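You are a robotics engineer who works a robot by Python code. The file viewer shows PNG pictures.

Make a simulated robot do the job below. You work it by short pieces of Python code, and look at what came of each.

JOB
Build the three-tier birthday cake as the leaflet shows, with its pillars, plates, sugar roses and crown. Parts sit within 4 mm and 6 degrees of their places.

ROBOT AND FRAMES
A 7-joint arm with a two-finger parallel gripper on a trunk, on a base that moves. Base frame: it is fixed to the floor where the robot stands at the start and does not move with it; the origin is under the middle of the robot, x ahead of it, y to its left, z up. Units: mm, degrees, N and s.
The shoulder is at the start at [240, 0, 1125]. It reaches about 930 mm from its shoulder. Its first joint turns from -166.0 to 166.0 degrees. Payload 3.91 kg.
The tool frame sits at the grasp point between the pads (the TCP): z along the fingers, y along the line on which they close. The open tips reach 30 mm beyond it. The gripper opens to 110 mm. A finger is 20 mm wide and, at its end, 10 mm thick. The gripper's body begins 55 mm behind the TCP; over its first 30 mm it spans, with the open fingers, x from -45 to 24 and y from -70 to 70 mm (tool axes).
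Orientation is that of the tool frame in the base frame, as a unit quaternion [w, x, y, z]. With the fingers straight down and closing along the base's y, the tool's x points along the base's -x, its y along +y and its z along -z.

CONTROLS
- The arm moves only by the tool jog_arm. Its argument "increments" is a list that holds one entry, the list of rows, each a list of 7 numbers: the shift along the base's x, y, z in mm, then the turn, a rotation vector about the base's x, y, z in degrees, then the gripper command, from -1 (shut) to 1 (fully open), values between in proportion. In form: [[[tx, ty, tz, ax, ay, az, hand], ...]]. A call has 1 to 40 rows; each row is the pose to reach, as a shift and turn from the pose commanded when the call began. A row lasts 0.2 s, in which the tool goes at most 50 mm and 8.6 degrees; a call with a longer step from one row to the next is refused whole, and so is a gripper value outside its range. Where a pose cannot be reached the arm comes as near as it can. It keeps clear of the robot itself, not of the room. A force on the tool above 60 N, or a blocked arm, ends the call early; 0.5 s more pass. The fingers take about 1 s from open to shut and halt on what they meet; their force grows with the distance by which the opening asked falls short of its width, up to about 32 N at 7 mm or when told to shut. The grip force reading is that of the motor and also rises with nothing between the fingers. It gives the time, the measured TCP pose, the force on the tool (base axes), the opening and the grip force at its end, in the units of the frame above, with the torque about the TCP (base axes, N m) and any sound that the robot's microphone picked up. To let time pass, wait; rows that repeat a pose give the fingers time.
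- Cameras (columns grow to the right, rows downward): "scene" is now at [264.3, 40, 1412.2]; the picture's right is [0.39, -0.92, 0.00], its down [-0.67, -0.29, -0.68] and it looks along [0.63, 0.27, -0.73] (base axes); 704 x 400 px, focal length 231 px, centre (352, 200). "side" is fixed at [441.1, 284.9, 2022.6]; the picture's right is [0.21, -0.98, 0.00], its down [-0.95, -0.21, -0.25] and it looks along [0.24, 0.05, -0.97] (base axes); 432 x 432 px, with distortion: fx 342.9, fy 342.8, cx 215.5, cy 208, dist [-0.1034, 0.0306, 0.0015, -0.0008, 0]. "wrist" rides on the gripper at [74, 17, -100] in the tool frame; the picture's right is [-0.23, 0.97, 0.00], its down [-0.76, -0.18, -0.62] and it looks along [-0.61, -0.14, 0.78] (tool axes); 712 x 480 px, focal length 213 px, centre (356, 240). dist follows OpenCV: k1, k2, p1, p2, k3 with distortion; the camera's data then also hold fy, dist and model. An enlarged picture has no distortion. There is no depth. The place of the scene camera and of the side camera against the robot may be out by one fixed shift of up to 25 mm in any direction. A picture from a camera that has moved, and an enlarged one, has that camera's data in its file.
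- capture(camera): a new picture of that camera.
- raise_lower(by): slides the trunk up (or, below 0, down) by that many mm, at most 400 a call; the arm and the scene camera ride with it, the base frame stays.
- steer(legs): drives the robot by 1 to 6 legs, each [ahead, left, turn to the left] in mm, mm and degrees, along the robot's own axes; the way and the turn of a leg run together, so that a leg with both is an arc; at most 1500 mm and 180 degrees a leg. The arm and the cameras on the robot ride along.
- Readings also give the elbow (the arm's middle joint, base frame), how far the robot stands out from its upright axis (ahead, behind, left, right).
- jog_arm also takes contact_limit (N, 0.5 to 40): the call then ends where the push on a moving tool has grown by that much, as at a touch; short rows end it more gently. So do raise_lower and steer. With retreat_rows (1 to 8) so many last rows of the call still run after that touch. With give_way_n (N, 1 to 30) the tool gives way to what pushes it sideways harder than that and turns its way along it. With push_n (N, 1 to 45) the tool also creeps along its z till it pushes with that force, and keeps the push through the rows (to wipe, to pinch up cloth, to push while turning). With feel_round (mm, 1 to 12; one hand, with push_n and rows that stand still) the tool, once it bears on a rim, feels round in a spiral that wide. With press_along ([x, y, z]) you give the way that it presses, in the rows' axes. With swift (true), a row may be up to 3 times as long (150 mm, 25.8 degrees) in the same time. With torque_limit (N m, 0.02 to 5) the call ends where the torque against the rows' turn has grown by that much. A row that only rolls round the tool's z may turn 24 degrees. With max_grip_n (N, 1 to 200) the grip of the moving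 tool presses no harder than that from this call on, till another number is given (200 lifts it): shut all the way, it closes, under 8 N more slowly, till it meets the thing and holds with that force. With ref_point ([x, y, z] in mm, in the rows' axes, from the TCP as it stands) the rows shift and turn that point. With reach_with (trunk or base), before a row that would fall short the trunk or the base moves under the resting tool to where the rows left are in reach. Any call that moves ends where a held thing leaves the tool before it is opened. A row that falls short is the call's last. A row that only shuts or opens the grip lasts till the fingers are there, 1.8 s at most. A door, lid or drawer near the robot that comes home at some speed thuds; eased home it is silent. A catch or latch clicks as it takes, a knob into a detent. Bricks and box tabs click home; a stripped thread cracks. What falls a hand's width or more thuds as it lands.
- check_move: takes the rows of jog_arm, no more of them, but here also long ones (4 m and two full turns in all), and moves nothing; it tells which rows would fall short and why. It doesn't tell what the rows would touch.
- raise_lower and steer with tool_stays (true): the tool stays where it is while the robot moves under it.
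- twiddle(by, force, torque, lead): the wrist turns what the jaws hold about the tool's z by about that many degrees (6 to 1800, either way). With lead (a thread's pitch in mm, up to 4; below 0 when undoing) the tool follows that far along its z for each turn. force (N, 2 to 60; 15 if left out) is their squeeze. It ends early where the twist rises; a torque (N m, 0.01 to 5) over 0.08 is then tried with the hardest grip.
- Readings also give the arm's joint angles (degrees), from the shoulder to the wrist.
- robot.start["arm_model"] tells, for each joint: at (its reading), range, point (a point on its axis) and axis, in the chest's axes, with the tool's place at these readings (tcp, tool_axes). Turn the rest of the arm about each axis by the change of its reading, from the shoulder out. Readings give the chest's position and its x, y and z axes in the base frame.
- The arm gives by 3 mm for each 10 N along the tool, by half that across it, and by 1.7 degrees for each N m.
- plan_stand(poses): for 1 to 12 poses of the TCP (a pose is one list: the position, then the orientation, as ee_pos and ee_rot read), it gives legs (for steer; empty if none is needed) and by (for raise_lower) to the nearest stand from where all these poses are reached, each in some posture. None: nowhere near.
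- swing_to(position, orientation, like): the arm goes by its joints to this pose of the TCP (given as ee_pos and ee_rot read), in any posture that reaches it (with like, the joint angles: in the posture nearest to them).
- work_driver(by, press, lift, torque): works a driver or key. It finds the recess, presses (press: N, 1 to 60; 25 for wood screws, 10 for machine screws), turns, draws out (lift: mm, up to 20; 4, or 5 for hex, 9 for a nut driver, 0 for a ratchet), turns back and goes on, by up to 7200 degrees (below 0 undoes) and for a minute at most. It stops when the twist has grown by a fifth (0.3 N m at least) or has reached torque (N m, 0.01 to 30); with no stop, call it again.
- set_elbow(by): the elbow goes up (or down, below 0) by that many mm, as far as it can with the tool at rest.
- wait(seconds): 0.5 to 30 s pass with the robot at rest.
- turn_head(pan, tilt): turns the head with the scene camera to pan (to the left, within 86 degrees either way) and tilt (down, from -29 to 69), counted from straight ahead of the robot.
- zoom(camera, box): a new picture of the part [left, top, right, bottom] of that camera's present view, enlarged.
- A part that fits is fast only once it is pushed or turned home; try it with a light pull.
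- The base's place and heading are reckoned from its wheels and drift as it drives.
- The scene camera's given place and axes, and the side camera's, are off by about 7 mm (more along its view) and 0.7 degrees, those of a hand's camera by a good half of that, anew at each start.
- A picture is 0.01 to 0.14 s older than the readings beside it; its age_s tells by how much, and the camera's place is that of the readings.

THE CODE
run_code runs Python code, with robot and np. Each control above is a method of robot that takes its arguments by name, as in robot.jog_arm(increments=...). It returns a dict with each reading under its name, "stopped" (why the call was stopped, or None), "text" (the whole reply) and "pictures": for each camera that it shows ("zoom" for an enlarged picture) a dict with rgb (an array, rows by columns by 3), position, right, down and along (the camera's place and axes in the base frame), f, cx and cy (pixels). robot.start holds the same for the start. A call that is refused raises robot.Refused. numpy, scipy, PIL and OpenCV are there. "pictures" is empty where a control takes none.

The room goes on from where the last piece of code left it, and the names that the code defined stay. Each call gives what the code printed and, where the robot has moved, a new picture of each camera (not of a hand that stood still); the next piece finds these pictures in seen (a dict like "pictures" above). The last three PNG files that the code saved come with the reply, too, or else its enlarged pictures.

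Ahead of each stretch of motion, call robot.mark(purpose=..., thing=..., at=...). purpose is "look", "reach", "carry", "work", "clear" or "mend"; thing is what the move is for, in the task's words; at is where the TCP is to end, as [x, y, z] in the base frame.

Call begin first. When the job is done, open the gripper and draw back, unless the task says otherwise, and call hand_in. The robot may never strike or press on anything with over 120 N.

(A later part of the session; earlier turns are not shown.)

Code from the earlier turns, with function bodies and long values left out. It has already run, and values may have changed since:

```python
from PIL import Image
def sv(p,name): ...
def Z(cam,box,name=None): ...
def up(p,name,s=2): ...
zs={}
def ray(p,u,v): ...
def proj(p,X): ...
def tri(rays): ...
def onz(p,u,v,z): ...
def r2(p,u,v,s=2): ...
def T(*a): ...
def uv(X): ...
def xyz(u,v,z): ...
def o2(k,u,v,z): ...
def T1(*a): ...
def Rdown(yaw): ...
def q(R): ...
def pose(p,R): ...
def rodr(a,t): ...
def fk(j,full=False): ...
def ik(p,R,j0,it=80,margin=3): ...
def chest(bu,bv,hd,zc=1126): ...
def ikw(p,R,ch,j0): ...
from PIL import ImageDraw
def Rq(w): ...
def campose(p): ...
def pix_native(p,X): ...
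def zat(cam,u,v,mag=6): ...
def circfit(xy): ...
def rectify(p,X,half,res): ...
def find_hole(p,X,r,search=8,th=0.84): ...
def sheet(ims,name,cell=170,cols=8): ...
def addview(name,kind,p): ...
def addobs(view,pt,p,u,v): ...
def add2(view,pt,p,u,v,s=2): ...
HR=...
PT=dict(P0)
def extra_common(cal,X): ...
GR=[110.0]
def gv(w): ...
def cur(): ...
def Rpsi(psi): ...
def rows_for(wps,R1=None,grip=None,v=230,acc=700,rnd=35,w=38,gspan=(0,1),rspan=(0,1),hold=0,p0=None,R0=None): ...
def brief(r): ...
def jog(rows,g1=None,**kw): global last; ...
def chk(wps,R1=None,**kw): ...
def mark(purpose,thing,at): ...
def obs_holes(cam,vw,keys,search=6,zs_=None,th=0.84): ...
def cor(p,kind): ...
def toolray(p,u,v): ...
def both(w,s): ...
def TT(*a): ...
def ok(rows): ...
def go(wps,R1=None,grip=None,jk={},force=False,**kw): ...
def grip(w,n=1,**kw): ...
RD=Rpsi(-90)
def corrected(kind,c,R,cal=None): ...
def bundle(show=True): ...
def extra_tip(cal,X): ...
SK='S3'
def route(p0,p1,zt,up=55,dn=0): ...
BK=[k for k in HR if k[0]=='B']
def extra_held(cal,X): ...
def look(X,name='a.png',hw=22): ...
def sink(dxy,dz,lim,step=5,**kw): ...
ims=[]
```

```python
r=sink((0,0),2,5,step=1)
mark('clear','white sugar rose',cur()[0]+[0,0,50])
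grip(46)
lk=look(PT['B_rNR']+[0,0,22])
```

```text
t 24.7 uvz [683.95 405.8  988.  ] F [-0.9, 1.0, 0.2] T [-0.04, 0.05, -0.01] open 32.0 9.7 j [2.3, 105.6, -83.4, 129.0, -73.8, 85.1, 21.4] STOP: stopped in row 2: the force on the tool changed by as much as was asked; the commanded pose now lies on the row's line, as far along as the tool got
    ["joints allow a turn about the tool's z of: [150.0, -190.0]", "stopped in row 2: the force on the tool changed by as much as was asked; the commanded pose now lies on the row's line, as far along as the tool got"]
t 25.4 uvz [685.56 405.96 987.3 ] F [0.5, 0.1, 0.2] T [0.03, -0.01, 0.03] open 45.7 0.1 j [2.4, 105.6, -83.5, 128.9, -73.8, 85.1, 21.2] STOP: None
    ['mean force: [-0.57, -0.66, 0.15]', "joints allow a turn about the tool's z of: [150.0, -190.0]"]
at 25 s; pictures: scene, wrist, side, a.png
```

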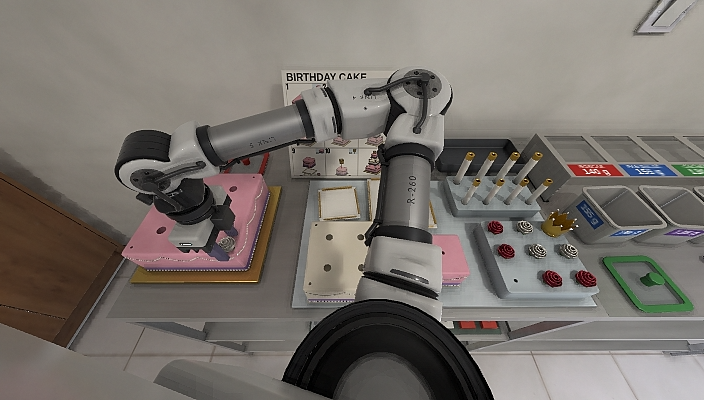

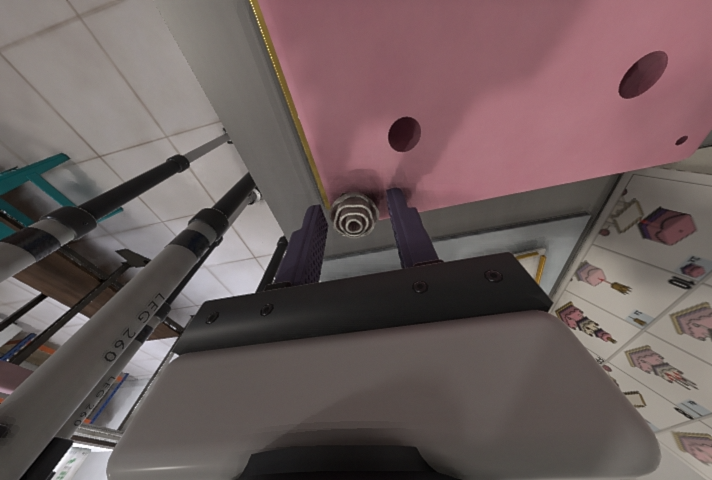

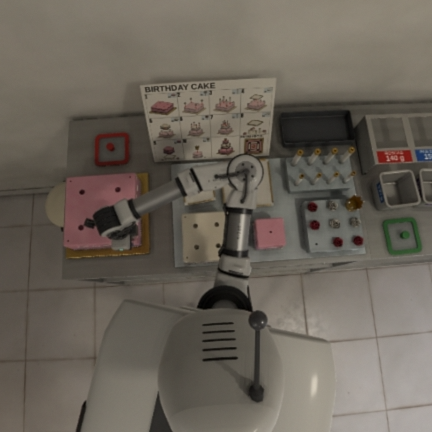

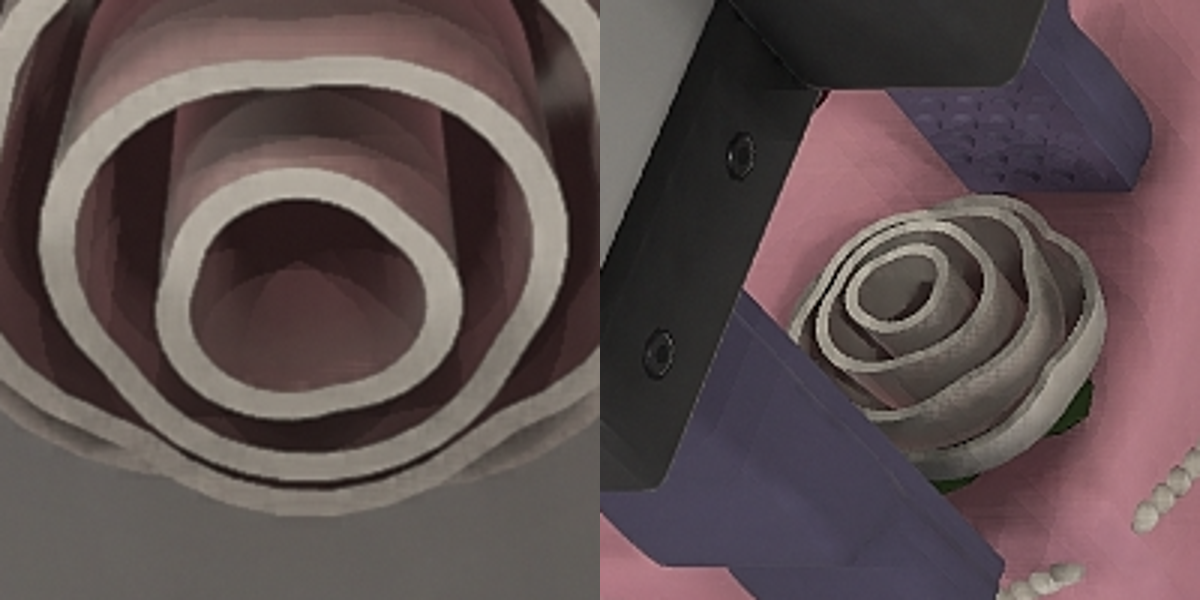

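```python
def fetch(key,thing,dz,opening,zt,fmax,R=None,hold=1,up_=50):
    R=RD if R is None else R
    g=PT[key]+[0,0,dz]; mark('reach',thing,g)
    w=route(cur()[0],g,zt,up=up_)
    go(w,R,opening,v=270,rnd=[35,300,35][:len(w)-1] if len(w)==4 else 35,gspan=(0.15,0.6),rspan=(0.1,0.8),hold=hold)
    err=uv(cur()[0]-g); print('grasp err',err)
    grip(0,max_grip_n=fmax); return g
def bring(hov,thing,final,zt,R=None,up_=55):
    R=RD if R is None else R
    mark('carry',thing,final); w=route(cur()[0],hov,zt,up=up_)
    go(w,R,v=250,rnd=[35,300,30][:len(w)-1] if len(w)==4 else 30,rspan=(0.15,0.85),hold=1)
def look(X,name='a.png',half=100,marks=(),mag=3):
    tiles=[];out={}
    for cam,kind in [('wrist','W'),('scene',SK)]:
        p0=cor(robot.capture(camera=cam)['pictures'][cam],kind); p=cor(zat(cam,*pix_native(p0,X),6),kind); out[cam]=p
        h=half if cam=='wrist' else half//2; m=mag if cam=='wrist' else mag*2
        u,v=proj(p,X); u0,v0=int(round(u))-h,int(round(v))-h; out[cam+'0']=(u0,v0,m,len(tiles)*2*half*mag)
        im=Image.fromarray(p['rgb']).crop((u0,v0,u0+2*h,v0+2*h)).resize((2*h*m,2*h*m),Image.BICUBIC); d=ImageDraw.Draw(im)
        for M in marks:
            a,b=(proj(p,M)-[u0,v0])*m; d.line([a-5,b,a+5,b],fill=(0,255,0)); d.line([a,b-5,a,b+5],fill=(0,255,0))
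        tiles.append(np.array(im))
    Image.fromarray(np.concatenate(tiles,1)).save(name); return out
def lray(lk,cam,a):
    u0,v0,m,x0=lk[cam+'0']; return ray(lk[cam],u0+(a[0]-x0)/m,v0+a[1]/m)
def ltri(lk,a,b):
    X,e=tri([lray(lk,'wrist',a),lray(lk,'scene',b)]); return X,e[0]*2
def holes_in(lk,key):
    rs=[]
    for cam in ['wrist','scene']:
        Xh,rad,sd,im=find_hole(lk[cam],PT[key],HR[key],search=4)
        if Xh is not None and sd<0.2 and abs(rad-HR[key])<0.5: print(cam,'hole',uv(Xh-PT[key]),round(rad,2)); lk[cam+'_h']=Xh
        else: print(cam,'hole not found')
def rose(src,dst,thing):
    g=fetch(src,thing,10,48,ZT,12)
    p,R=cur(); tip=R.inv().apply(PT[src]-[0,0,52.5]-p); tip[1]=0; print('tip in tool',tip)
    h=PT[dst]; hov=h+[0,0,13]-RD.apply(tip)
    bring(hov,thing,hov-[0,0,42],ZT)
    p,R=cur(); T_=p+R.apply(tip); print('tip-hole by readings',uv(T_-h))
    lk=look(h+[0,0,7],marks=[h,T_]); holes_in(lk,dst); return lk,T_
ZT=1045
lk,T_=rose('r22','B_rNL','white sugar rose')
```

```text
Traceback (most recent call last):
  File "code34", line 35, in rose
    g=fetch(src,thing,10,48,ZT,12)
  File "code34", line 6, in fetch
    go(w,R,opening,v=270,rnd=[35,300,35][:len(w)-1] if len(w)==4 else 35,gspan=(0.15,0.6),rspan=(0.1,0.8),hold=hold)
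    ~~^^^^^^^^^^^^^^^^^^^^^^^^^^^^^^^^^^^^^^^^^^^^^^^^^^^^^^^^^^^^^^^^^^^^^^^^^^^^^^^^^^^^^^^^^^^^^^^^^^^^^^^^^^^^^^
  File "code23", line 10, in go
    return jog(rows,**jk)
  File "code17", line 40, in jog
    last=robot.jog_arm(increments=[rows],**kw); GR[0]=(rows[-1][6]+1)*55; brief(last); return last
Refused: row 3 steps farther than a row can; nothing moved
at 25 s; pictures: scene, wrist, side
```

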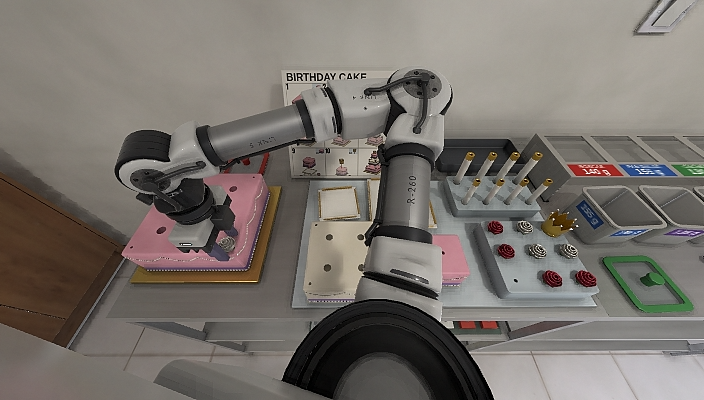

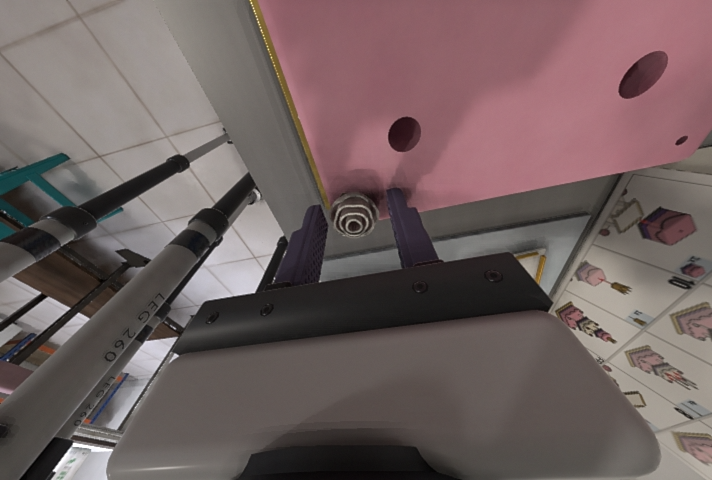

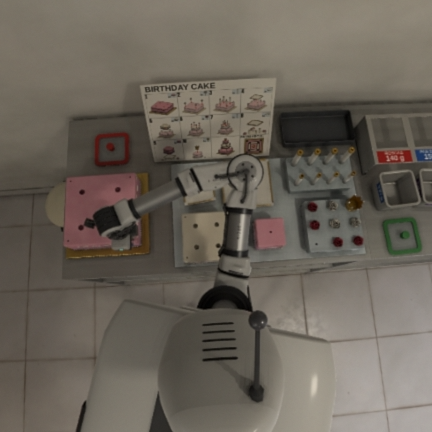

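```python
def fetch(key,thing,dz,opening,zt,fmax,R=None,hold=1,up_=60):
    R=RD if R is None else R
    g=PT[key]+[0,0,dz]; mark('reach',thing,g)
    w=route(cur()[0],g,zt,up=up_)
    go(w,R,opening,v=245,acc=380,rnd=[30,300,35] if len(w)==4 else 30,gspan=(0.15,0.6),rspan=(0.1,0.8),hold=hold)
    err=uv(cur()[0]-g); print('grasp err',err)
    grip(0,max_grip_n=fmax); return g
def bring(hov,thing,final,zt,R=None,up_=55):
    R=RD if R is None else R
    mark('carry',thing,final); w=route(cur()[0],hov,zt,up=up_)
    go(w,R,v=245,acc=380,rnd=[35,300,30][:len(w)-1] if len(w)==4 else [35,300] if len(w)==3 and abs(w[1][2]-zt-5)<1e-6 else 30,rspan=(0.15,0.85),hold=1)
lk,T_=rose('r22','B_rNL','white sugar rose')
```

```text
t 30.0 uvz [ 687.41 -268.89  945.  ] F [-0.4, -1.0, -0.2] T [-0.01, -0.01, 0.01] open 48.1 0.0 j [98.6, 93.7, -87.1, 110.3, -85.6, 91.2, -93.9] STOP: None
    ["joints allow a turn about the tool's z of: [270.0, -70.0]"]
grasp err [-1.42 -0.67  1.02]
t 32.3 uvz [ 687.44 -268.8   945.1 ] F [-0.5, 0.6, -0.3] T [0.0, -0.02, 0.02] open 31.0 9.5 j [98.6, 93.7, -87.1, 110.4, -85.6, 91.2, -93.9] STOP: None
    ['mean force: [-0.01, -0.09, -0.05]', "joints allow a turn about the tool's z of: [270.0, -70.0]"]
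tip in tool [ 0.72  0.   63.63]
t 37.8 uvz [ 683.65  607.91 1030.8 ] F [-0.6, -0.4, -0.1] T [0.03, -0.03, 0.0] open 31.0 9.3 j [-30.7, 107.3, -88.3, 92.5, -72.3, 90.7, 18.2] STOP: None
    ["joints allow a turn about the tool's z of: [160.0, -190.0]"]
tip-hole by readings [-0.47  0.14 10.88]
wrist hole [-2.38  0.37  0.  ] 2.75
scene hole [ 0.06 -0.03  0.  ] 2.78
at 38 s; pictures: scene, wrist, side, a.png
```

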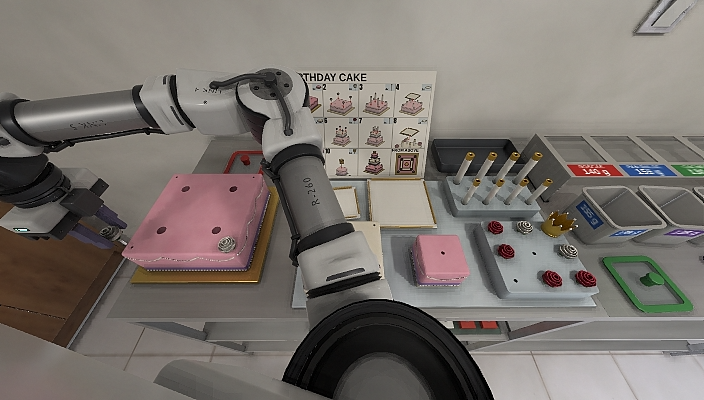

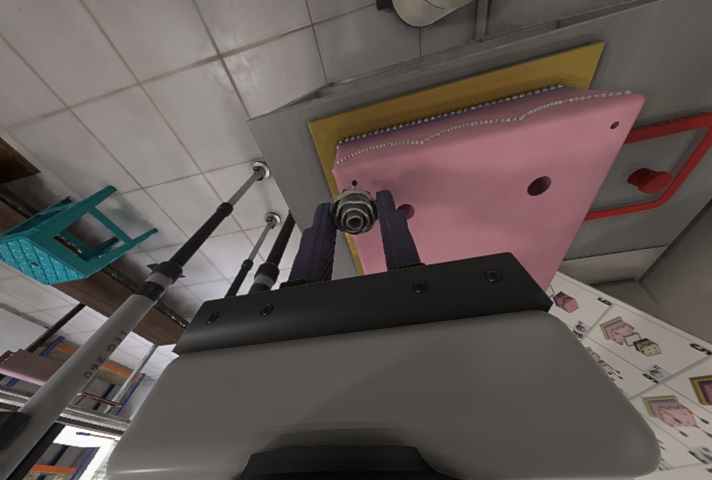

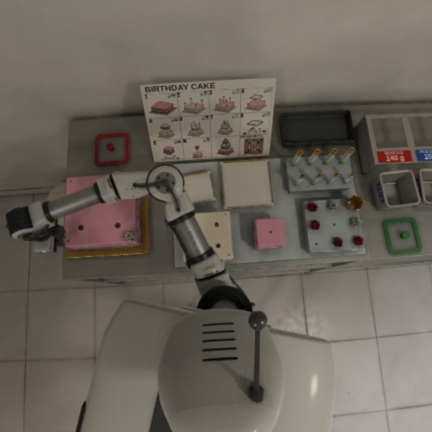

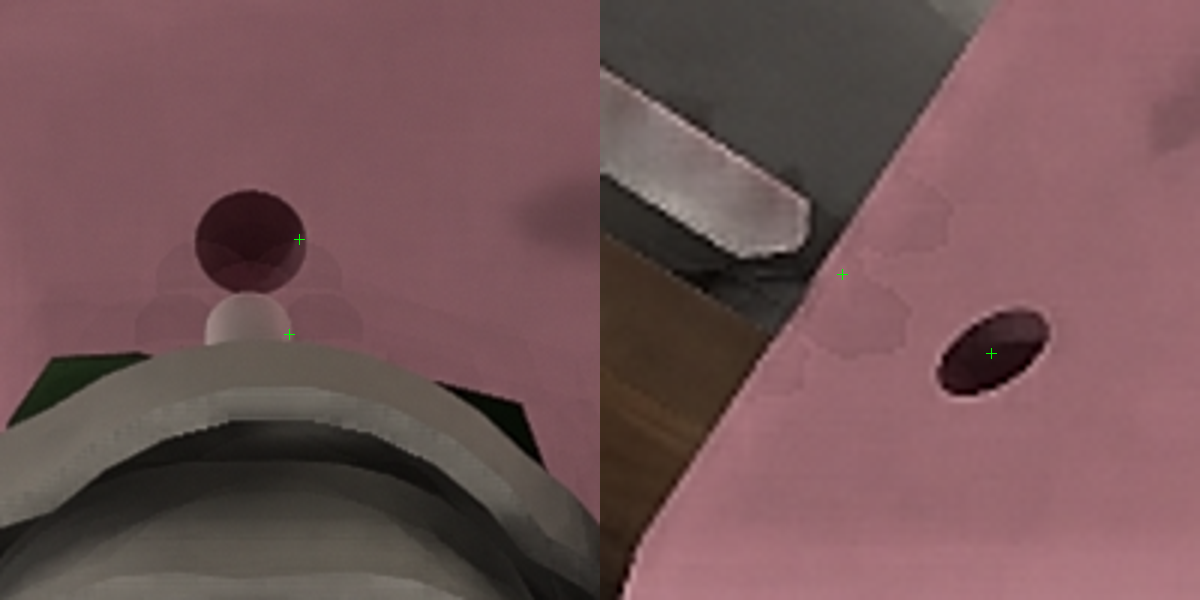

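```python
def rel(lk,tw,ts,hw=None,hs=None):
    # tip minus hole, after shifting the wrist camera so that its ray meets the hole as the scene camera sees it
    H=lk['H']; ow,dw=lray(lk,'wrist',tw); os_,ds=lray(lk,'scene',ts)
    Hw=lk.get('wrist_h'); Hs=lk.get('scene_h')
    if hw is not None: o,d=lray(lk,'wrist',hw); Hw=o+d*(H[2]-o[2])/d[2]
    if hs is not None: o,d=lray(lk,'scene',hs); Hs=o+d*(H[2]-o[2])/d[2]
    X,e=tri([(ow-Hw,dw),(os_-Hs,ds)]); print('tip-hole',uv(X),'miss',round(2*e[0],2)); return uv(X)
lk['H']=PT['B_rNL']
d=rel(lk,(248,330),(786,231))
ims=[]; obs_holes('wrist','W8',BK,search=5); obs_holes('scene','S8',['B_rNL','B_rFL','B_rFR','B_pFL','B_pFR','B_pNL','B_pNR','T_h'],search=3)
sd=bundle()
for k in BK: print(k,uv(PT[k]))
p=zat('scene',112,235,6); up(p,'a.png')
```

```text
tip-hole [ 0.55  1.81 13.95] miss 0.18
W8 {'B_rFL': [-3.82, 0.07], 'B_rNL': [-2.38, 0.35], 'B_pFL': [-3.73, 0.61]}
S8 {'B_rNL': [0.05, -0.04], 'B_rFL': [0.04, -0.07], 'B_rFR': [-0.0, -0.07], 'B_pFL': [0.05, -0.11], 'B_pFR': [0.01, -0.04], 'B_pNL': [0.09, 0.04], 'B_pNR': [0.12, -0.04], 'T_h': [-0.09, 0.02]}
D0 [-7.67 -4.25  9.67 -9.14  3.4  -1.19] sd [1.85 1.59 1.06 1.68 1.33 0.56]
S0 [-11.46  -1.36   8.9    0.58   0.15  -6.85] sd [0.69 0.74 0.96 1.07 0.87 0.57]
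S1 [-9.86 -0.97  9.77 -2.6  -1.64 -8.41] sd [0.58 0.64 0.84 1.12 0.78 0.53]
S3 [-10.25  -1.22   9.42  -1.37  -1.09  -7.82] sd [0.69 0.72 0.93 1.45 1.13 0.8 ]
W [-0.41 -0.43 -5.01 -2.92  2.97  4.43] sd [0.3  0.53 0.72 1.15 1.24 1.08]
W0 [ 1.69 -0.13  0.08 -0.16  0.16 -0.16] sd [0.92 1.3  0.43 0.48 0.46 1.66]
Wa [ 1.03 -1.79  0.01  0.03 -0.25  3.03] sd [0.58 1.2  0.37 0.46 0.42 1.43]
rms 0.32 worst [('W2', 'fb', 1.3), ('S1', 'SP_NL', 1.2), ('S0', 'r11', 1.2), ('S0', 'r21', 1.1), ('S0', 'SP_FL', 1.1)]
view shifts {'W0': [0.0, -0.0, 0.0, 0.5, -0.6, -0.5], 'W1': [-0.4, 0.1, 0.1, 0.5, 0.1, 0.3], 'W2': [-0.6, -0.5, -0.1, -0.8, -1.2, 0.2], 'W3': [0.3, -0.0, 0.2, -0.6, 1.1, -0.2], 'W4': [-0.3, 0.1, -0.3, 0.4, -0.4, -0.2], 'W7': [-0.2, -0.3, -0.1, -0.4, -0.7, 0.1], 'W8': [0.6, 0.2, 0.4, 0.1, 2.2, 0.5]}
B_rFL [884.87 608.17 955.73]
B_rFR [885.09 405.93 955.63]
B_rNL [682.85 608.49 955.79]
B_rNR [683.03 405.99 955.72]
B_pFL [843.88 567.14 955.72]
B_pFR [844.09 446.99 955.67]
B_pNL [723.91 567.33 955.76]
B_pNR [723.95 446.98 955.75]
at 38 s; pictures: a.png
```

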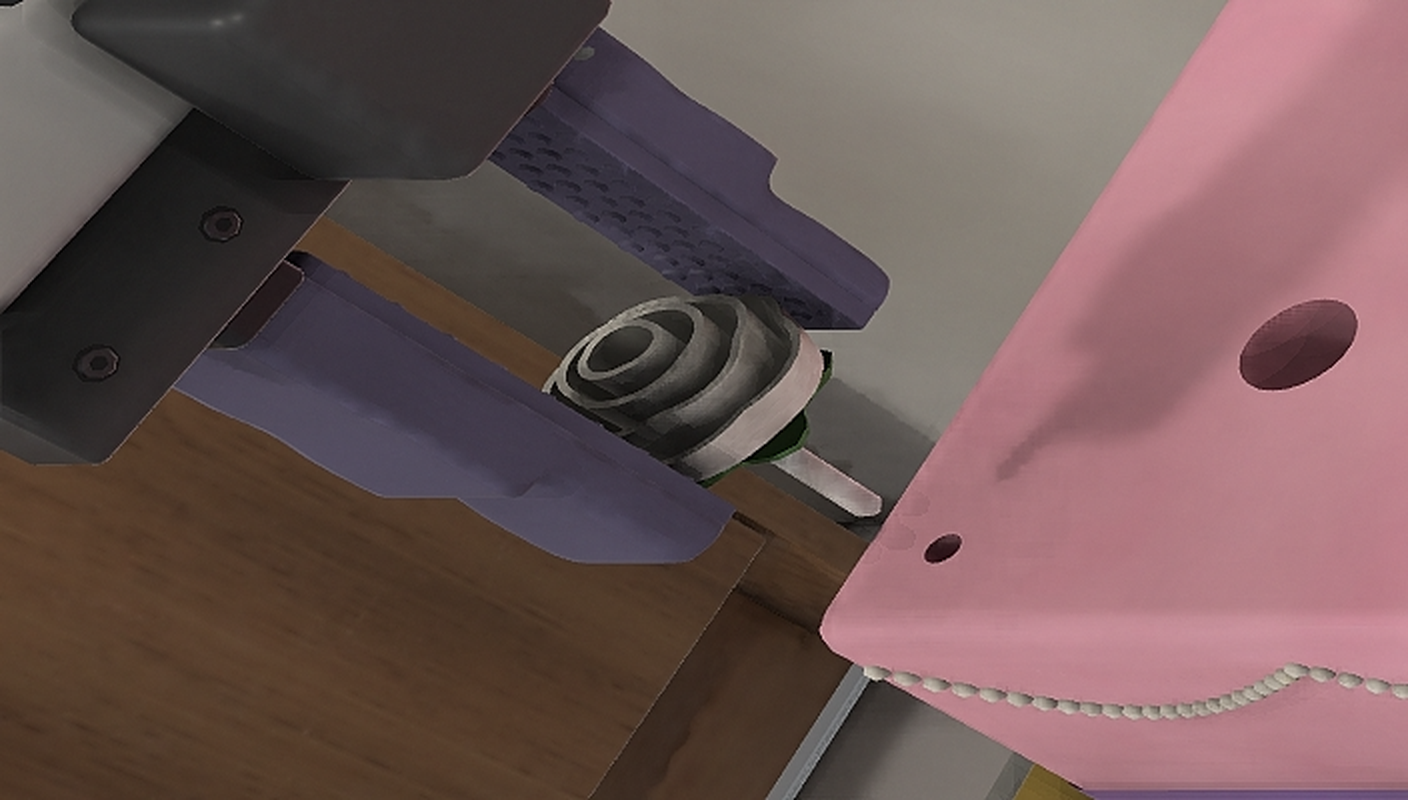

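```python
d=rel(lk,(248,333),(774,228))
def seat(d,depth,lim=5,extra=3):
    # d: tip minus hole (u,v,z); go to the axis above the hole, then down till it is home
    dz=d[2]+depth+extra; s=xyz(-d[0],-d[1],0); n=int(np.ceil((dz-4)/5)); g_=gv(GR[0])
    rows=[[float(s[0]),float(s[1]),float(-z),0,0,0,g_] for z in np.linspace(4,dz,n+1)]
    z0=cur()[0][2]; r=jog(rows,contact_limit=lim); print('went down',round(z0-cur()[0][2],1),'expected',round(d[2]+depth,1)); return r
r=seat(d,27.5)
lk=look(PT['B_rNL']+[0,0,23],marks=[PT['B_rNL']+[0,0,23]],half=150,mag=2)
```

```text
tip-hole [ 0.51  1.96 14.53] miss 0.03
t 40.9 uvz [683.67 606.55 987.4 ] F [-0.6, -0.2, -0.1] T [0.03, 0.01, -0.02] open 31.0 9.6 j [-30.5, 104.5, -91.5, 95.0, -75.5, 87.2, 19.6] STOP: stopped in row 10: the force on the tool changed by as much as was asked; the commanded pose now lies on the row's line, as far along as the tool got
    ["joints allow a turn about the tool's z of: [160.0, -190.0]", "stopped in row 10: the force on the tool changed by as much as was asked; the commanded pose now lies on the row's line, as far along as the tool got"]
went down 43.4 expected 42.0
at 41 s; pictures: scene, wrist, side, a.png
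```

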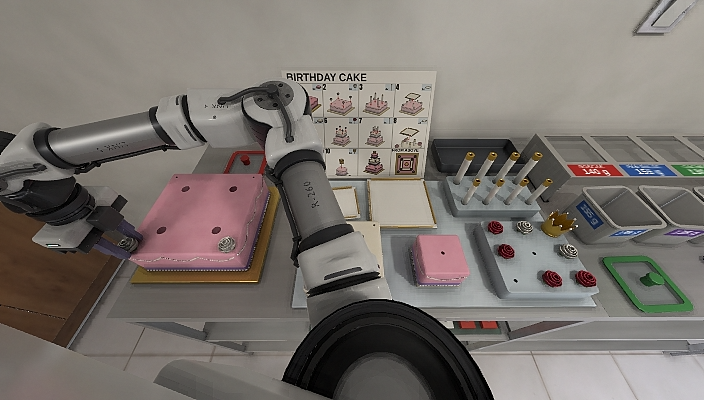

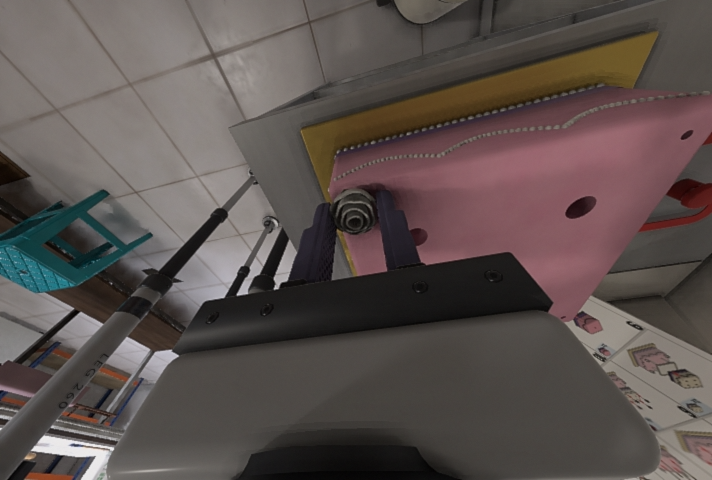

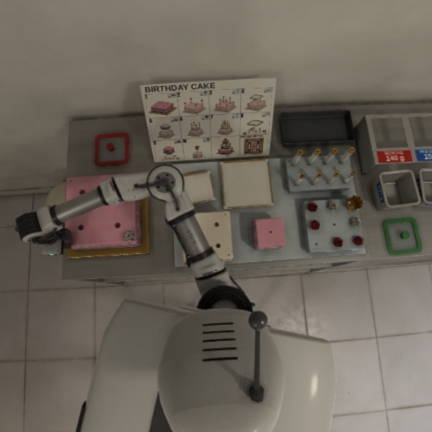

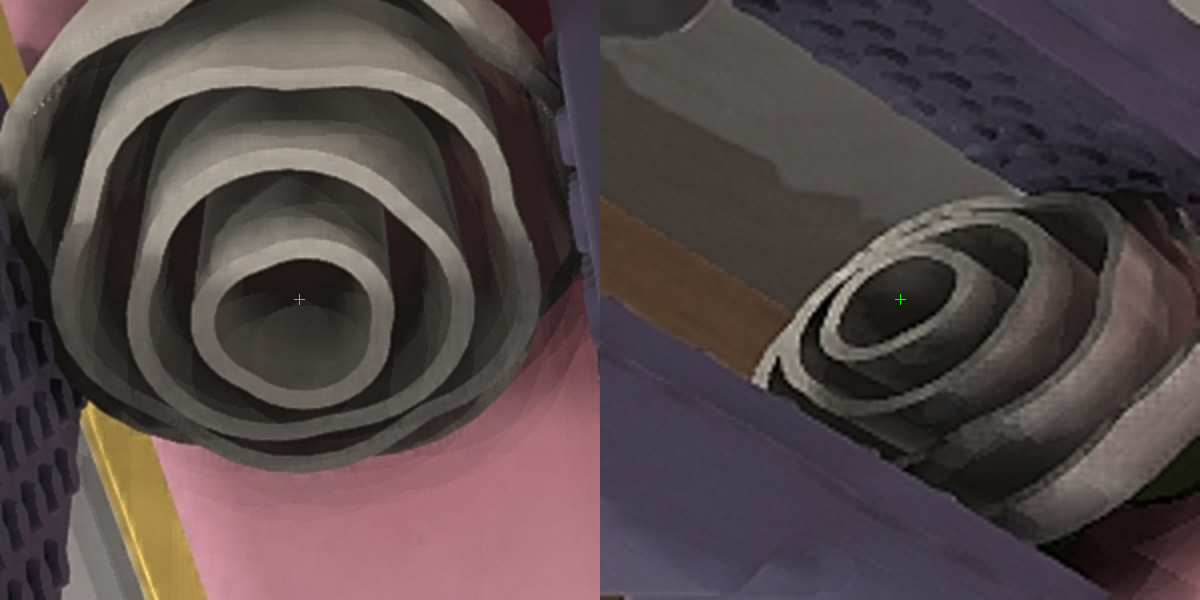

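```python
cs=[(867,343),(914,355),(950,387),(956,421),(926,435),(877,420),(842,387),(838,355)]; cd=[(626,398),(665,410),(686,443),(676,479),(643,496),(604,483),(584,449),(594,414)]
C=np.array([uv(tri([r2(cor(zs['s1_ro'],'S1'),*a),r2(cor(zs['d_ros'],'D0'),*b)])[0]) for a,b in zip(cs,cd)]); print(C.mean(0),circfit(C[:,:2])); print(np.degrees(np.arctan2(C[:,1]-C[:,1].mean(),C[:,0]-C[:,0].mean())))
PT['crown']=xyz(*C.mean(0))
def release(thing,w):
    mark('clear',thing,cur()[0]+[0,0,50]); grip(w)
def rose(src,dst,thing,Rg=None,Rp=None,bias=(0,0,0),ztf=None,op=48):
    Rp=RD if Rp is None else Rp
    g=fetch(src,thing,10,op,ZT if ztf is None else ztf,12,R=Rg)
    p,R=cur(); tip=R.inv().apply(PT[src]-[0,0,52.5]-p); tip[1]=0; print('tip in tool',tip)
    h=PT[dst]; hov=h+[0,0,11]-Rp.apply(tip)+xyz(*bias)
    bring(hov,thing,hov-[0,0,42],ZT,R=Rp)
    p,R=cur(); T_=p+R.apply(tip); print('tip-hole by readings',uv(T_-h))
    lk=look(h+[0,0,7],marks=[h,T_]); holes_in(lk,dst); lk['H']=h; return lk,T_
release('white sugar rose',46)
lk,T_=rose('r23','B_rFL','white sugar rose',Rg=Rpsi(-150),bias=(-1,-1.5,-1.5))
```

```text
[ 752.18 -338.64  956.71] (array([ 752.01, -338.71]), np.float64(25.788815369460803), np.float64(0.25999048012564957))
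[  -0.29  -45.55  -89.1  -135.39  179.2   133.88   90.12   44.11]
t 41.4 uvz [683.67 606.55 987.4 ] F [-0.5, 1.2, -1.2] T [0.03, -0.01, 0.01] open 46.2 0.1 j [-30.5, 104.5, -91.5, 95.0, -75.5, 87.2, 19.6] STOP: None
    ['mean force: [-0.18, -0.57, 0.26]', "joints allow a turn about the tool's z of: [160.0, -190.0]"]
t 47.0 uvz [ 688.27 -339.57  944.4 ] F [-0.5, 0.0, 0.4] T [0.01, 0.02, -0.04] open 46.9 0.0 j [95.4, 93.9, -87.9, 96.5, -85.9, 91.9, -44.3] STOP: None
    ["joints allow a turn about the tool's z of: [220.0, -120.0]"]
grasp err [-1.42 -1.16  0.45]
t 49.1 uvz [ 688.49 -339.52  944.5 ] F [-0.3, 0.6, -0.1] T [-0.02, 0.03, 0.01] open 31.3 9.5 j [95.3, 93.9, -87.8, 96.5, -85.9, 91.9, -44.3] STOP: None
    ['mean force: [0.12, -0.02, 0.13]', "joints allow a turn about the tool's z of: [220.0, -120.0]"]
tip in tool [ 1.72  0.   63.04]
t 54.5 uvz [ 883.7   605.37 1029.  ] F [-0.3, 0.0, 0.2] T [-0.02, 0.01, 0.04] open 31.3 9.1 j [-31.9, 104.7, -94.0, 60.5, -75.4, 93.6, -12.9] STOP: None
    ["joints allow a turn about the tool's z of: [190.0, -160.0]"]
tip-hole by readings [-0.87 -0.85 10.23]
wrist hole [0.45 0.32 0.  ] 2.78
scene hole [0.   0.27 0.  ] 2.78
at 55 s; pictures: scene, wrist, side, a.png
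```

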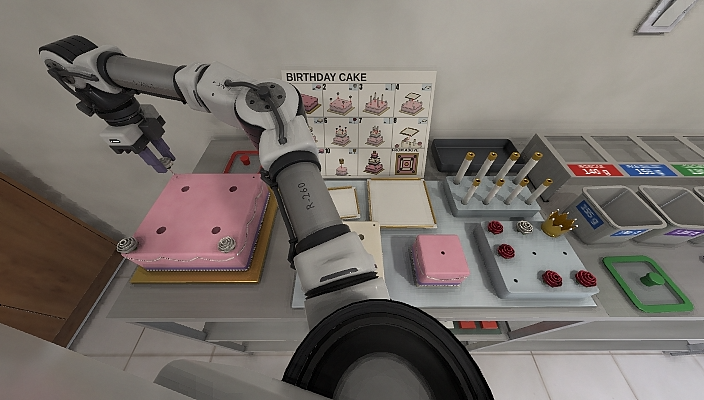

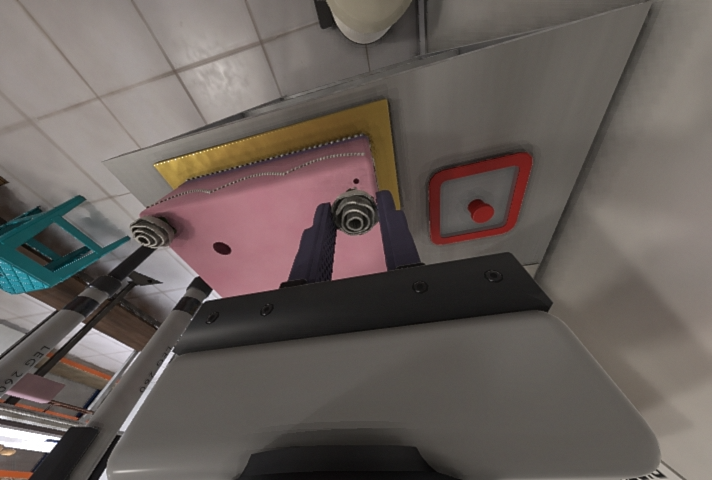

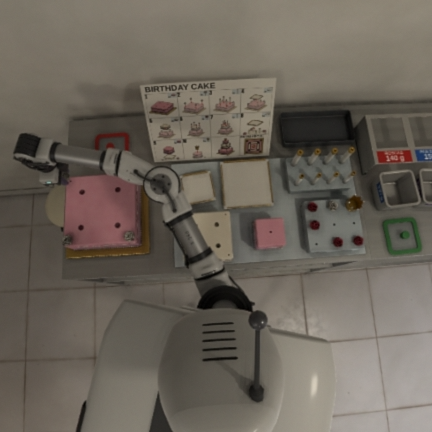

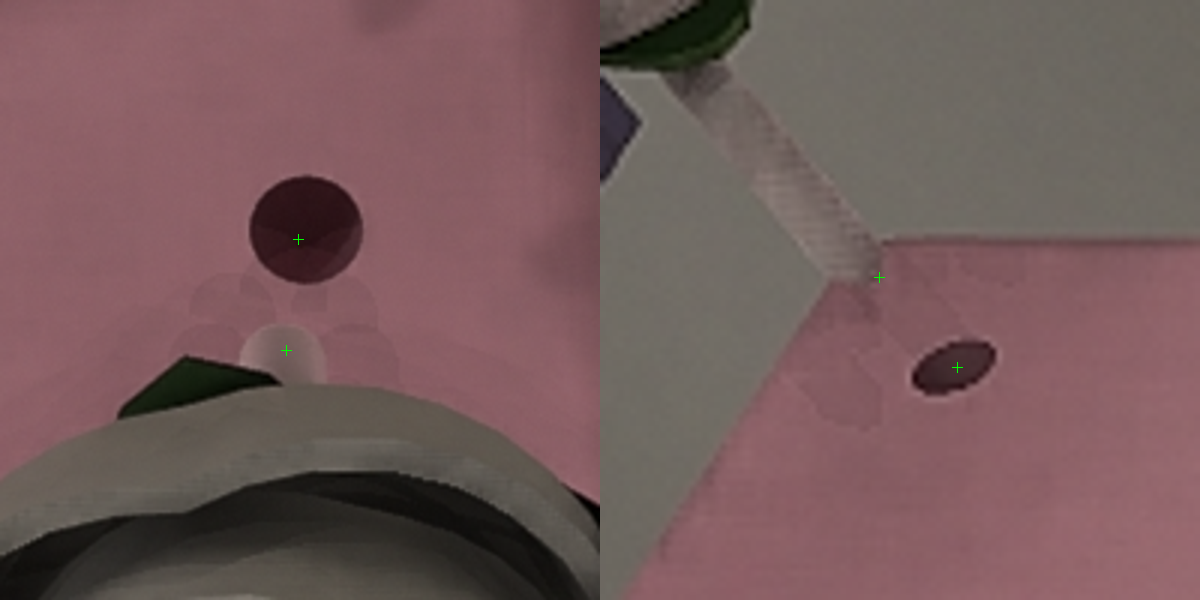

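```python
d=rel(lk,(282,366),(853,261))
ims=[]; obs_holes('wrist','W9',['B_rFL','B_pNL'],search=5); obs_holes('scene','S9',['B_rFL','B_rFR','B_pFL','B_pFR','B_pNL','B_pNR','T_h'],search=3)
def seat(d,depth,lim=5,extra=3):
    dz=d[2]+depth+extra; s=xyz(-d[0],-d[1],0); n=int(np.ceil((dz-4)/5)); g_=gv(GR[0])
    rows=[[float(s[0]),float(s[1]),float(-z),0,0,0,g_] for z in np.linspace(4,dz,n+1)]
    z0=cur()[0][2]; r=jog(rows,contact_limit=lim); went=z0-cur()[0][2]; print('went down',round(went,1),'expected',round(d[2]+depth,1)); return abs(went-d[2]-depth)<2.6
def brief(r):
    p=np.array(r['ee_pos']); print('t',r['clock'],'uvz',uv(p),'F',r['wrist_force'],'T',r['wrist_torque'],'open',r['opening'],r['finger_force'],'j',np.round(r['joint angles']).astype(int).tolist(),'STOP:' ,(r['stopped'] or '')[:60])
    ex=[l for l in r['text'].split('\n') if l.split(':')[0] not in('clock','ee_pos','ee_rot','wrist_force','wrist_torque','opening','finger_force','joint angles','elbow','trunk travel left (down, up)','robot x, y, heading','stands out','chest position','chest axes','head pan, tilt',"joints allow a turn about the tool's z of") and l!=r['stopped']]
    if ex: print('   ',ex)
if seat(d,28.5):
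    release('white sugar rose',46)
    sd=bundle(False)
    lk,T_=rose('r12','B_rFR','white sugar rose')
```

```text
tip-hole [-1.44 -0.84 12.55] miss 0.02
W9 {'B_rFL': [0.45, 0.33], 'B_pNL': [1.51, 0.23]}
S9 {'B_rFL': [-0.0, 0.32], 'B_rFR': [-0.1, 0.19], 'B_pFL': [0.06, 0.26], 'B_pFR': [-0.06, 0.19], 'B_pNL': [-0.09, 0.21], 'B_pNR': [-0.04, 0.2], 'T_h': [-0.07, 0.03]}
t 57.2 uvz [886.79 605.63 987.6 ] F [-0.5, -0.8, 0.4] T [-0.01, -0.01, 0.02] open 31.3 9.6 j [-32, 102, -96, 62, -77, 90, -12] STOP: stopped in row 10: the force on the tool changed by as much 
went down 41.4 expected 41.1
t 58.0 uvz [886.79 605.63 987.6 ] F [0.5, 0.5, -0.1] T [0.01, -0.02, 0.01] open 46.2 0.0 j [-32, 102, -96, 62, -77, 90, -12] STOP: 
    ['mean force: [0.21, 0.03, 0.0]']
t 63.3 uvz [ 750.45 -267.1   942.2 ] F [0.6, 0.5, 0.4] T [0.02, 0.04, -0.01] open 48.2 0.0 j [88, 94, -88, 103, -86, 91, -91] STOP: 
grasp err [-1.04  0.92 -1.56]
t 65.6 uvz [ 750.39 -267.29  942.2 ] F [0.2, 0.5, 0.2] T [-0.02, 0.02, 0.03] open 31.9 9.6 j [88, 94, -88, 103, -86, 91, -91] STOP: 
    ['mean force: [0.15, 0.11, 0.0]']
tip in tool [-0.58  0.   60.93]
t 70.0 uvz [ 885.59  406.65 1028.2 ] F [0.7, -0.6, -0.5] T [0.02, -0.02, 0.01] open 31.9 9.7 j [2, 109, -89, 96, -71, 89, -12] STOP: 
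tip-hole by readings [ 0.3   0.16 11.91]
wrist hole [-0.06  0.82  0.  ] 2.78
scene hole [-0.03  0.03  0.  ] 2.8
at 70 s; pictures: scene, wrist, side, a.png
```

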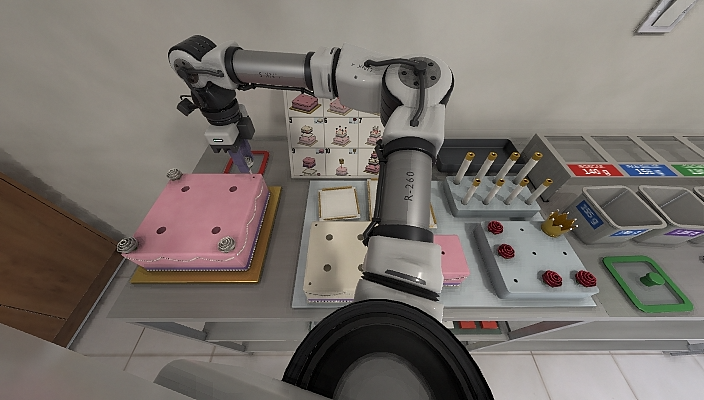

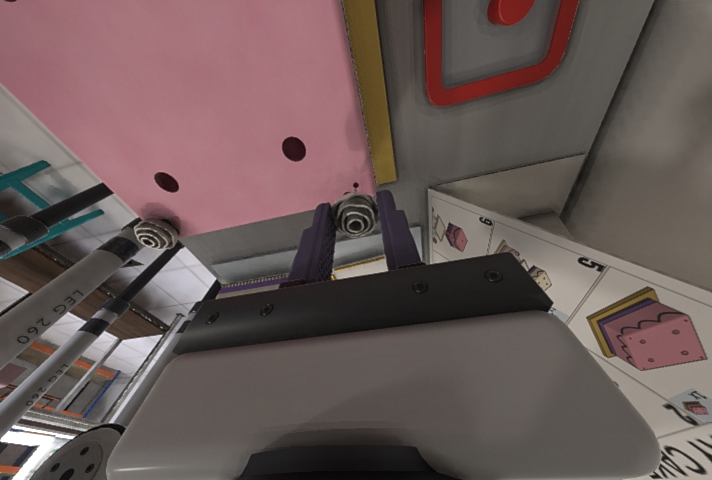

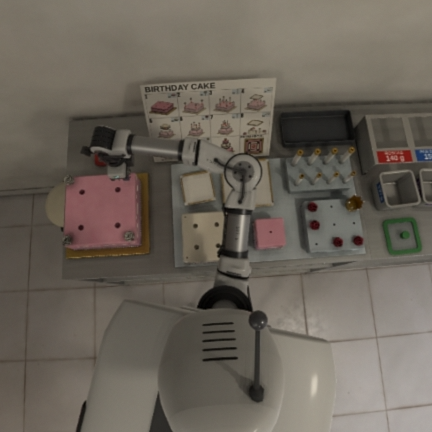

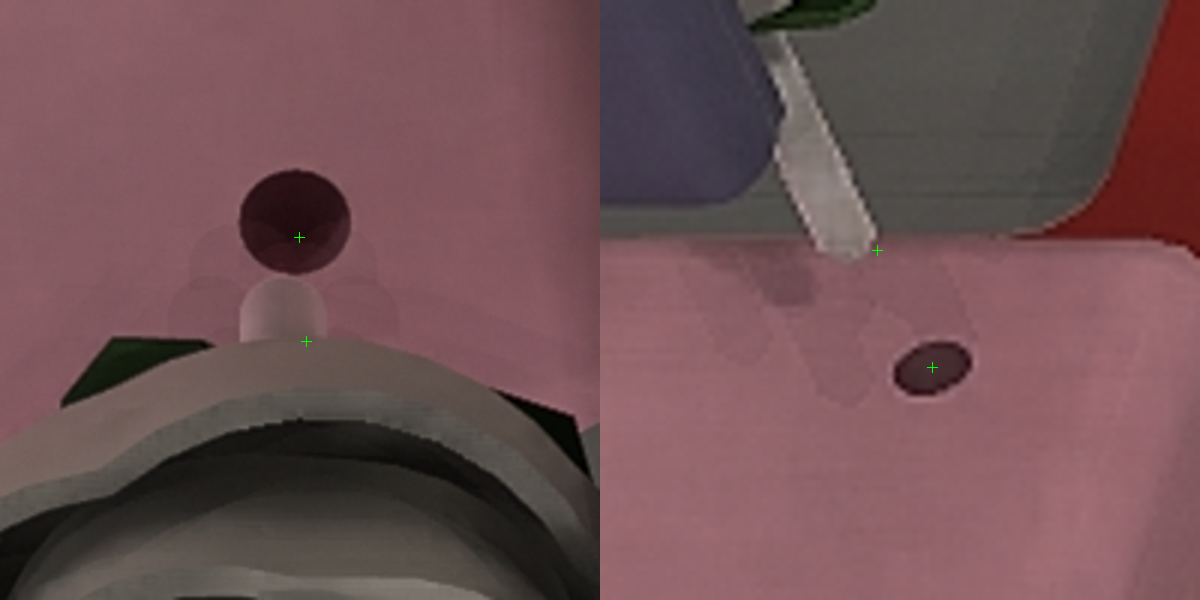

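```python
d=rel(lk,(283,319),(845,239))
ims=[]; obs_holes('wrist','W10',['B_rFR','B_pFR','B_pNR'],search=5); obs_holes('scene','S10',['B_rFR','B_pFL','B_pFR','B_pNL','B_pNR','M_rFL','M_pFL'],search=3)
if seat(d,28.5):
    release('white sugar rose',46)
    sd=bundle(False); print([uv(PT[k]) for k in ['L1','L2','L3','L4']])
    g=PT['L1']+[0,0,3]; mark('reach','long pillar',g)
    p0=cur()[0]
    go([p0+[0,0,60],g+[0,0,75],g],RD,36,v=245,acc=380,rnd=[30,40],gspan=(0.15,0.6),hold=1); print('err',uv(cur()[0]-g))
    zs['wL1']=Z('wrist',[200,60,520,290]); up(zs['wL1'],'a.png')
```

```text
tip-hole [-0.27  1.63 13.79] miss 0.16
W10 {'B_rFR': [-0.06, 0.81], 'B_pFR': [-0.07, 0.68], 'B_pNR': [0.35, 0.61]}
S10 {'B_rFR': [-0.04, 0.04], 'B_pFL': [0.05, 0.08], 'B_pFR': [-0.11, 0.0], 'B_pNL': [-0.06, 0.07], 'B_pNR': [-0.01, 0.07], 'M_rFL': [-0.04, 0.01], 'M_pFL': [-0.03, 0.02]}
t 72.8 uvz [884.7  403.16 988.  ] F [-0.8, -0.1, -0.1] T [-0.03, -0.01, 0.02] open 31.9 9.7 j [2, 106, -92, 98, -74, 86, -11] STOP: stopped in row 10: the force on the tool changed by as much 
went down 40.2 expected 42.3
t 73.5 uvz [884.7  403.16 988.  ] F [0.1, 0.2, 0.2] T [-0.01, 0.02, -0.02] open 45.8 0.1 j [2, 106, -92, 98, -74, 86, -11] STOP: 
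    ['mean force: [-0.04, 0.45, -0.11]']
[array([ 917.44, -157.54, 1006.81]), array([ 917.5 , -215.31, 1006.77]), array([ 917.75, -273.63, 1006.75]), array([ 917.46, -331.7 , 1006.79])]
t 77.2 uvz [ 919.59 -156.12 1008.5 ] F [0.0, -0.6, -0.8] T [0.01, 0.01, -0.04] open 36.3 0.1 j [61, 98, -84, 89, -82, 96, -76] STOP: 
err [ 2.15  1.42 -1.31]
at 77 s; pictures: scene, wrist, side, a.png
```

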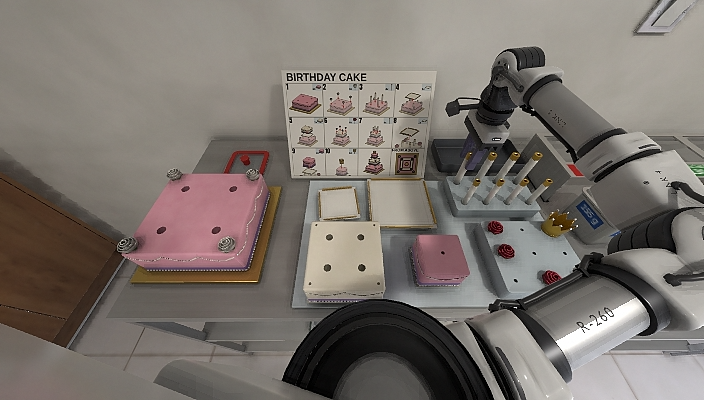

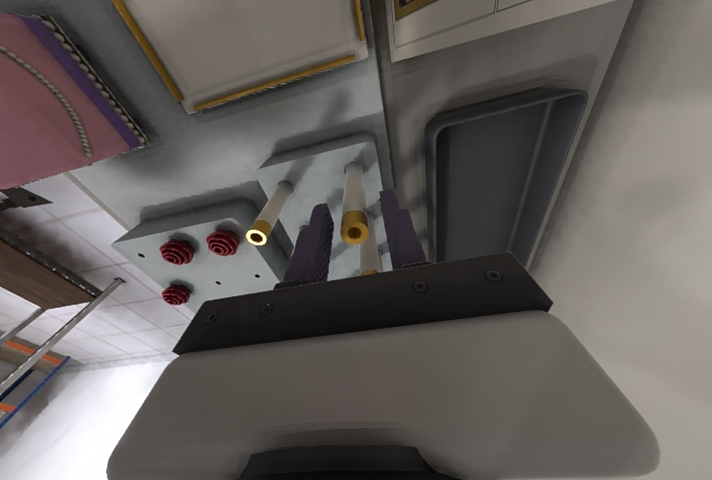

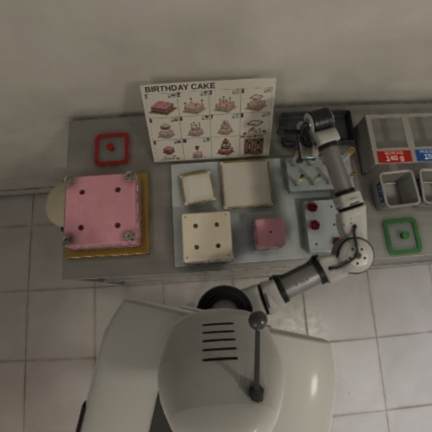

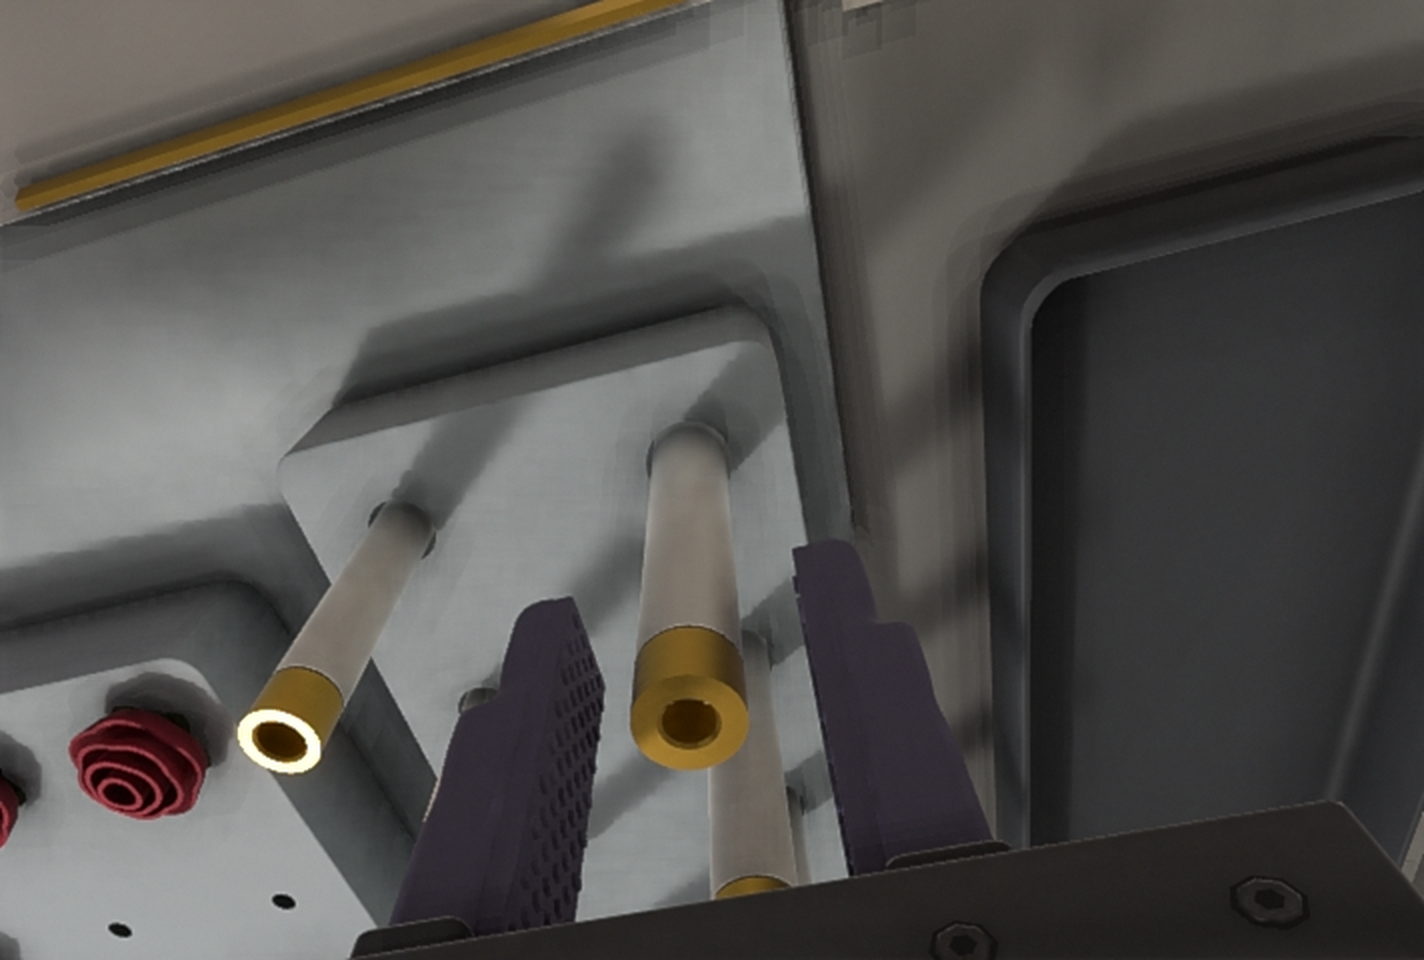

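```python
addview('W11','W',zs['wL1']); add2('W11','L1',zs['wL1'],690,721); add2('W11','S1',zs['wL1'],280,740); add2('W11','r11',zs['wL1'],119,795)
p_t,R_t=cur(); pc=cor(zs['wL1'],'W')
print('top in tool',R_t.inv().apply(onz(pc,690.5/2,721.5/2,PT['L1'][2])-p_t),'dia',np.linalg.norm(onz(pc,631/2,721.5/2,PT['L1'][2])-onz(pc,749/2,721.5/2,PT['L1'][2])))
zs['rimA']=zat('wrist',190,95,6); zs['rimB']=zat('wrist',355,45,6)
Image.fromarray(np.concatenate([zs['rimA']['rgb'],zs['rimB']['rgb']],1)).save('b.png')
grip(0,max_grip_n=20)
LL=141.
def pillar_bring(src,dst,thing,L,zt,Rp=None,bias=(0,0,0),up_=55,depth=88):
    Rp=RD if Rp is None else Rp
    p,R=cur(); tip=R.inv().apply(PT[src]-[0,0,L]-p); tip[1]=0
    h=PT[dst]; hov=h+[0,0,12]-Rp.apply(tip)+xyz(*bias)
    mark('carry',thing,hov-[0,0,12+depth]); a,b=uv(p),uv(hov)
    w=[p+[0,0,up_]]
    fr=(-20-a[1])/(b[1]-a[1]); w.append(xyz(max(a[0]+(b[0]-a[0])*fr,830),-20,zt)); 
    w+= [np.r_[hov[:2],zt],hov] if zt>hov[2]+8 else [hov]
    go(w,Rp,v=245,acc=380,rnd=[12,80,25][:len(w)-1],rspan=(0.15,0.85),hold=1)
    p,R=cur(); T_=p+R.apply(tip); print('tip-hole by readings',uv(T_-h))
    lk=look(h+[0,0,7],marks=[h,T_],half=150,mag=2); holes_in(lk,dst); lk['H']=h; return lk,T_
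lk,T_=pillar_bring('L1','B_pFL','long pillar',LL,1140,up_=70)
```

```text
top in tool [-0.72 -2.    1.68] dia 17.607632429341475
t 78.4 uvz [ 918.67 -157.52 1008.4 ] F [0.0, -0.2, 0.5] T [-0.01, 0.01, -0.02] open 17.6 18.8 j [61, 98, -84, 89, -81, 96, -76] STOP: 
    ['mean force: [-0.02, 0.1, -0.1]']
t 83.1 uvz [ 842.8   568.31 1110.  ] F [0.4, -0.9, -0.7] T [-0.02, 0.01, 0.02] open 17.3 18.2 j [-25, 113, -90, 71, -68, 97, -8] STOP: 
tip-hole by readings [-1.35  1.06 12.09]
wrist hole not found
scene hole not found
at 83 s; pictures: scene, wrist, side, b.png, a.png
```

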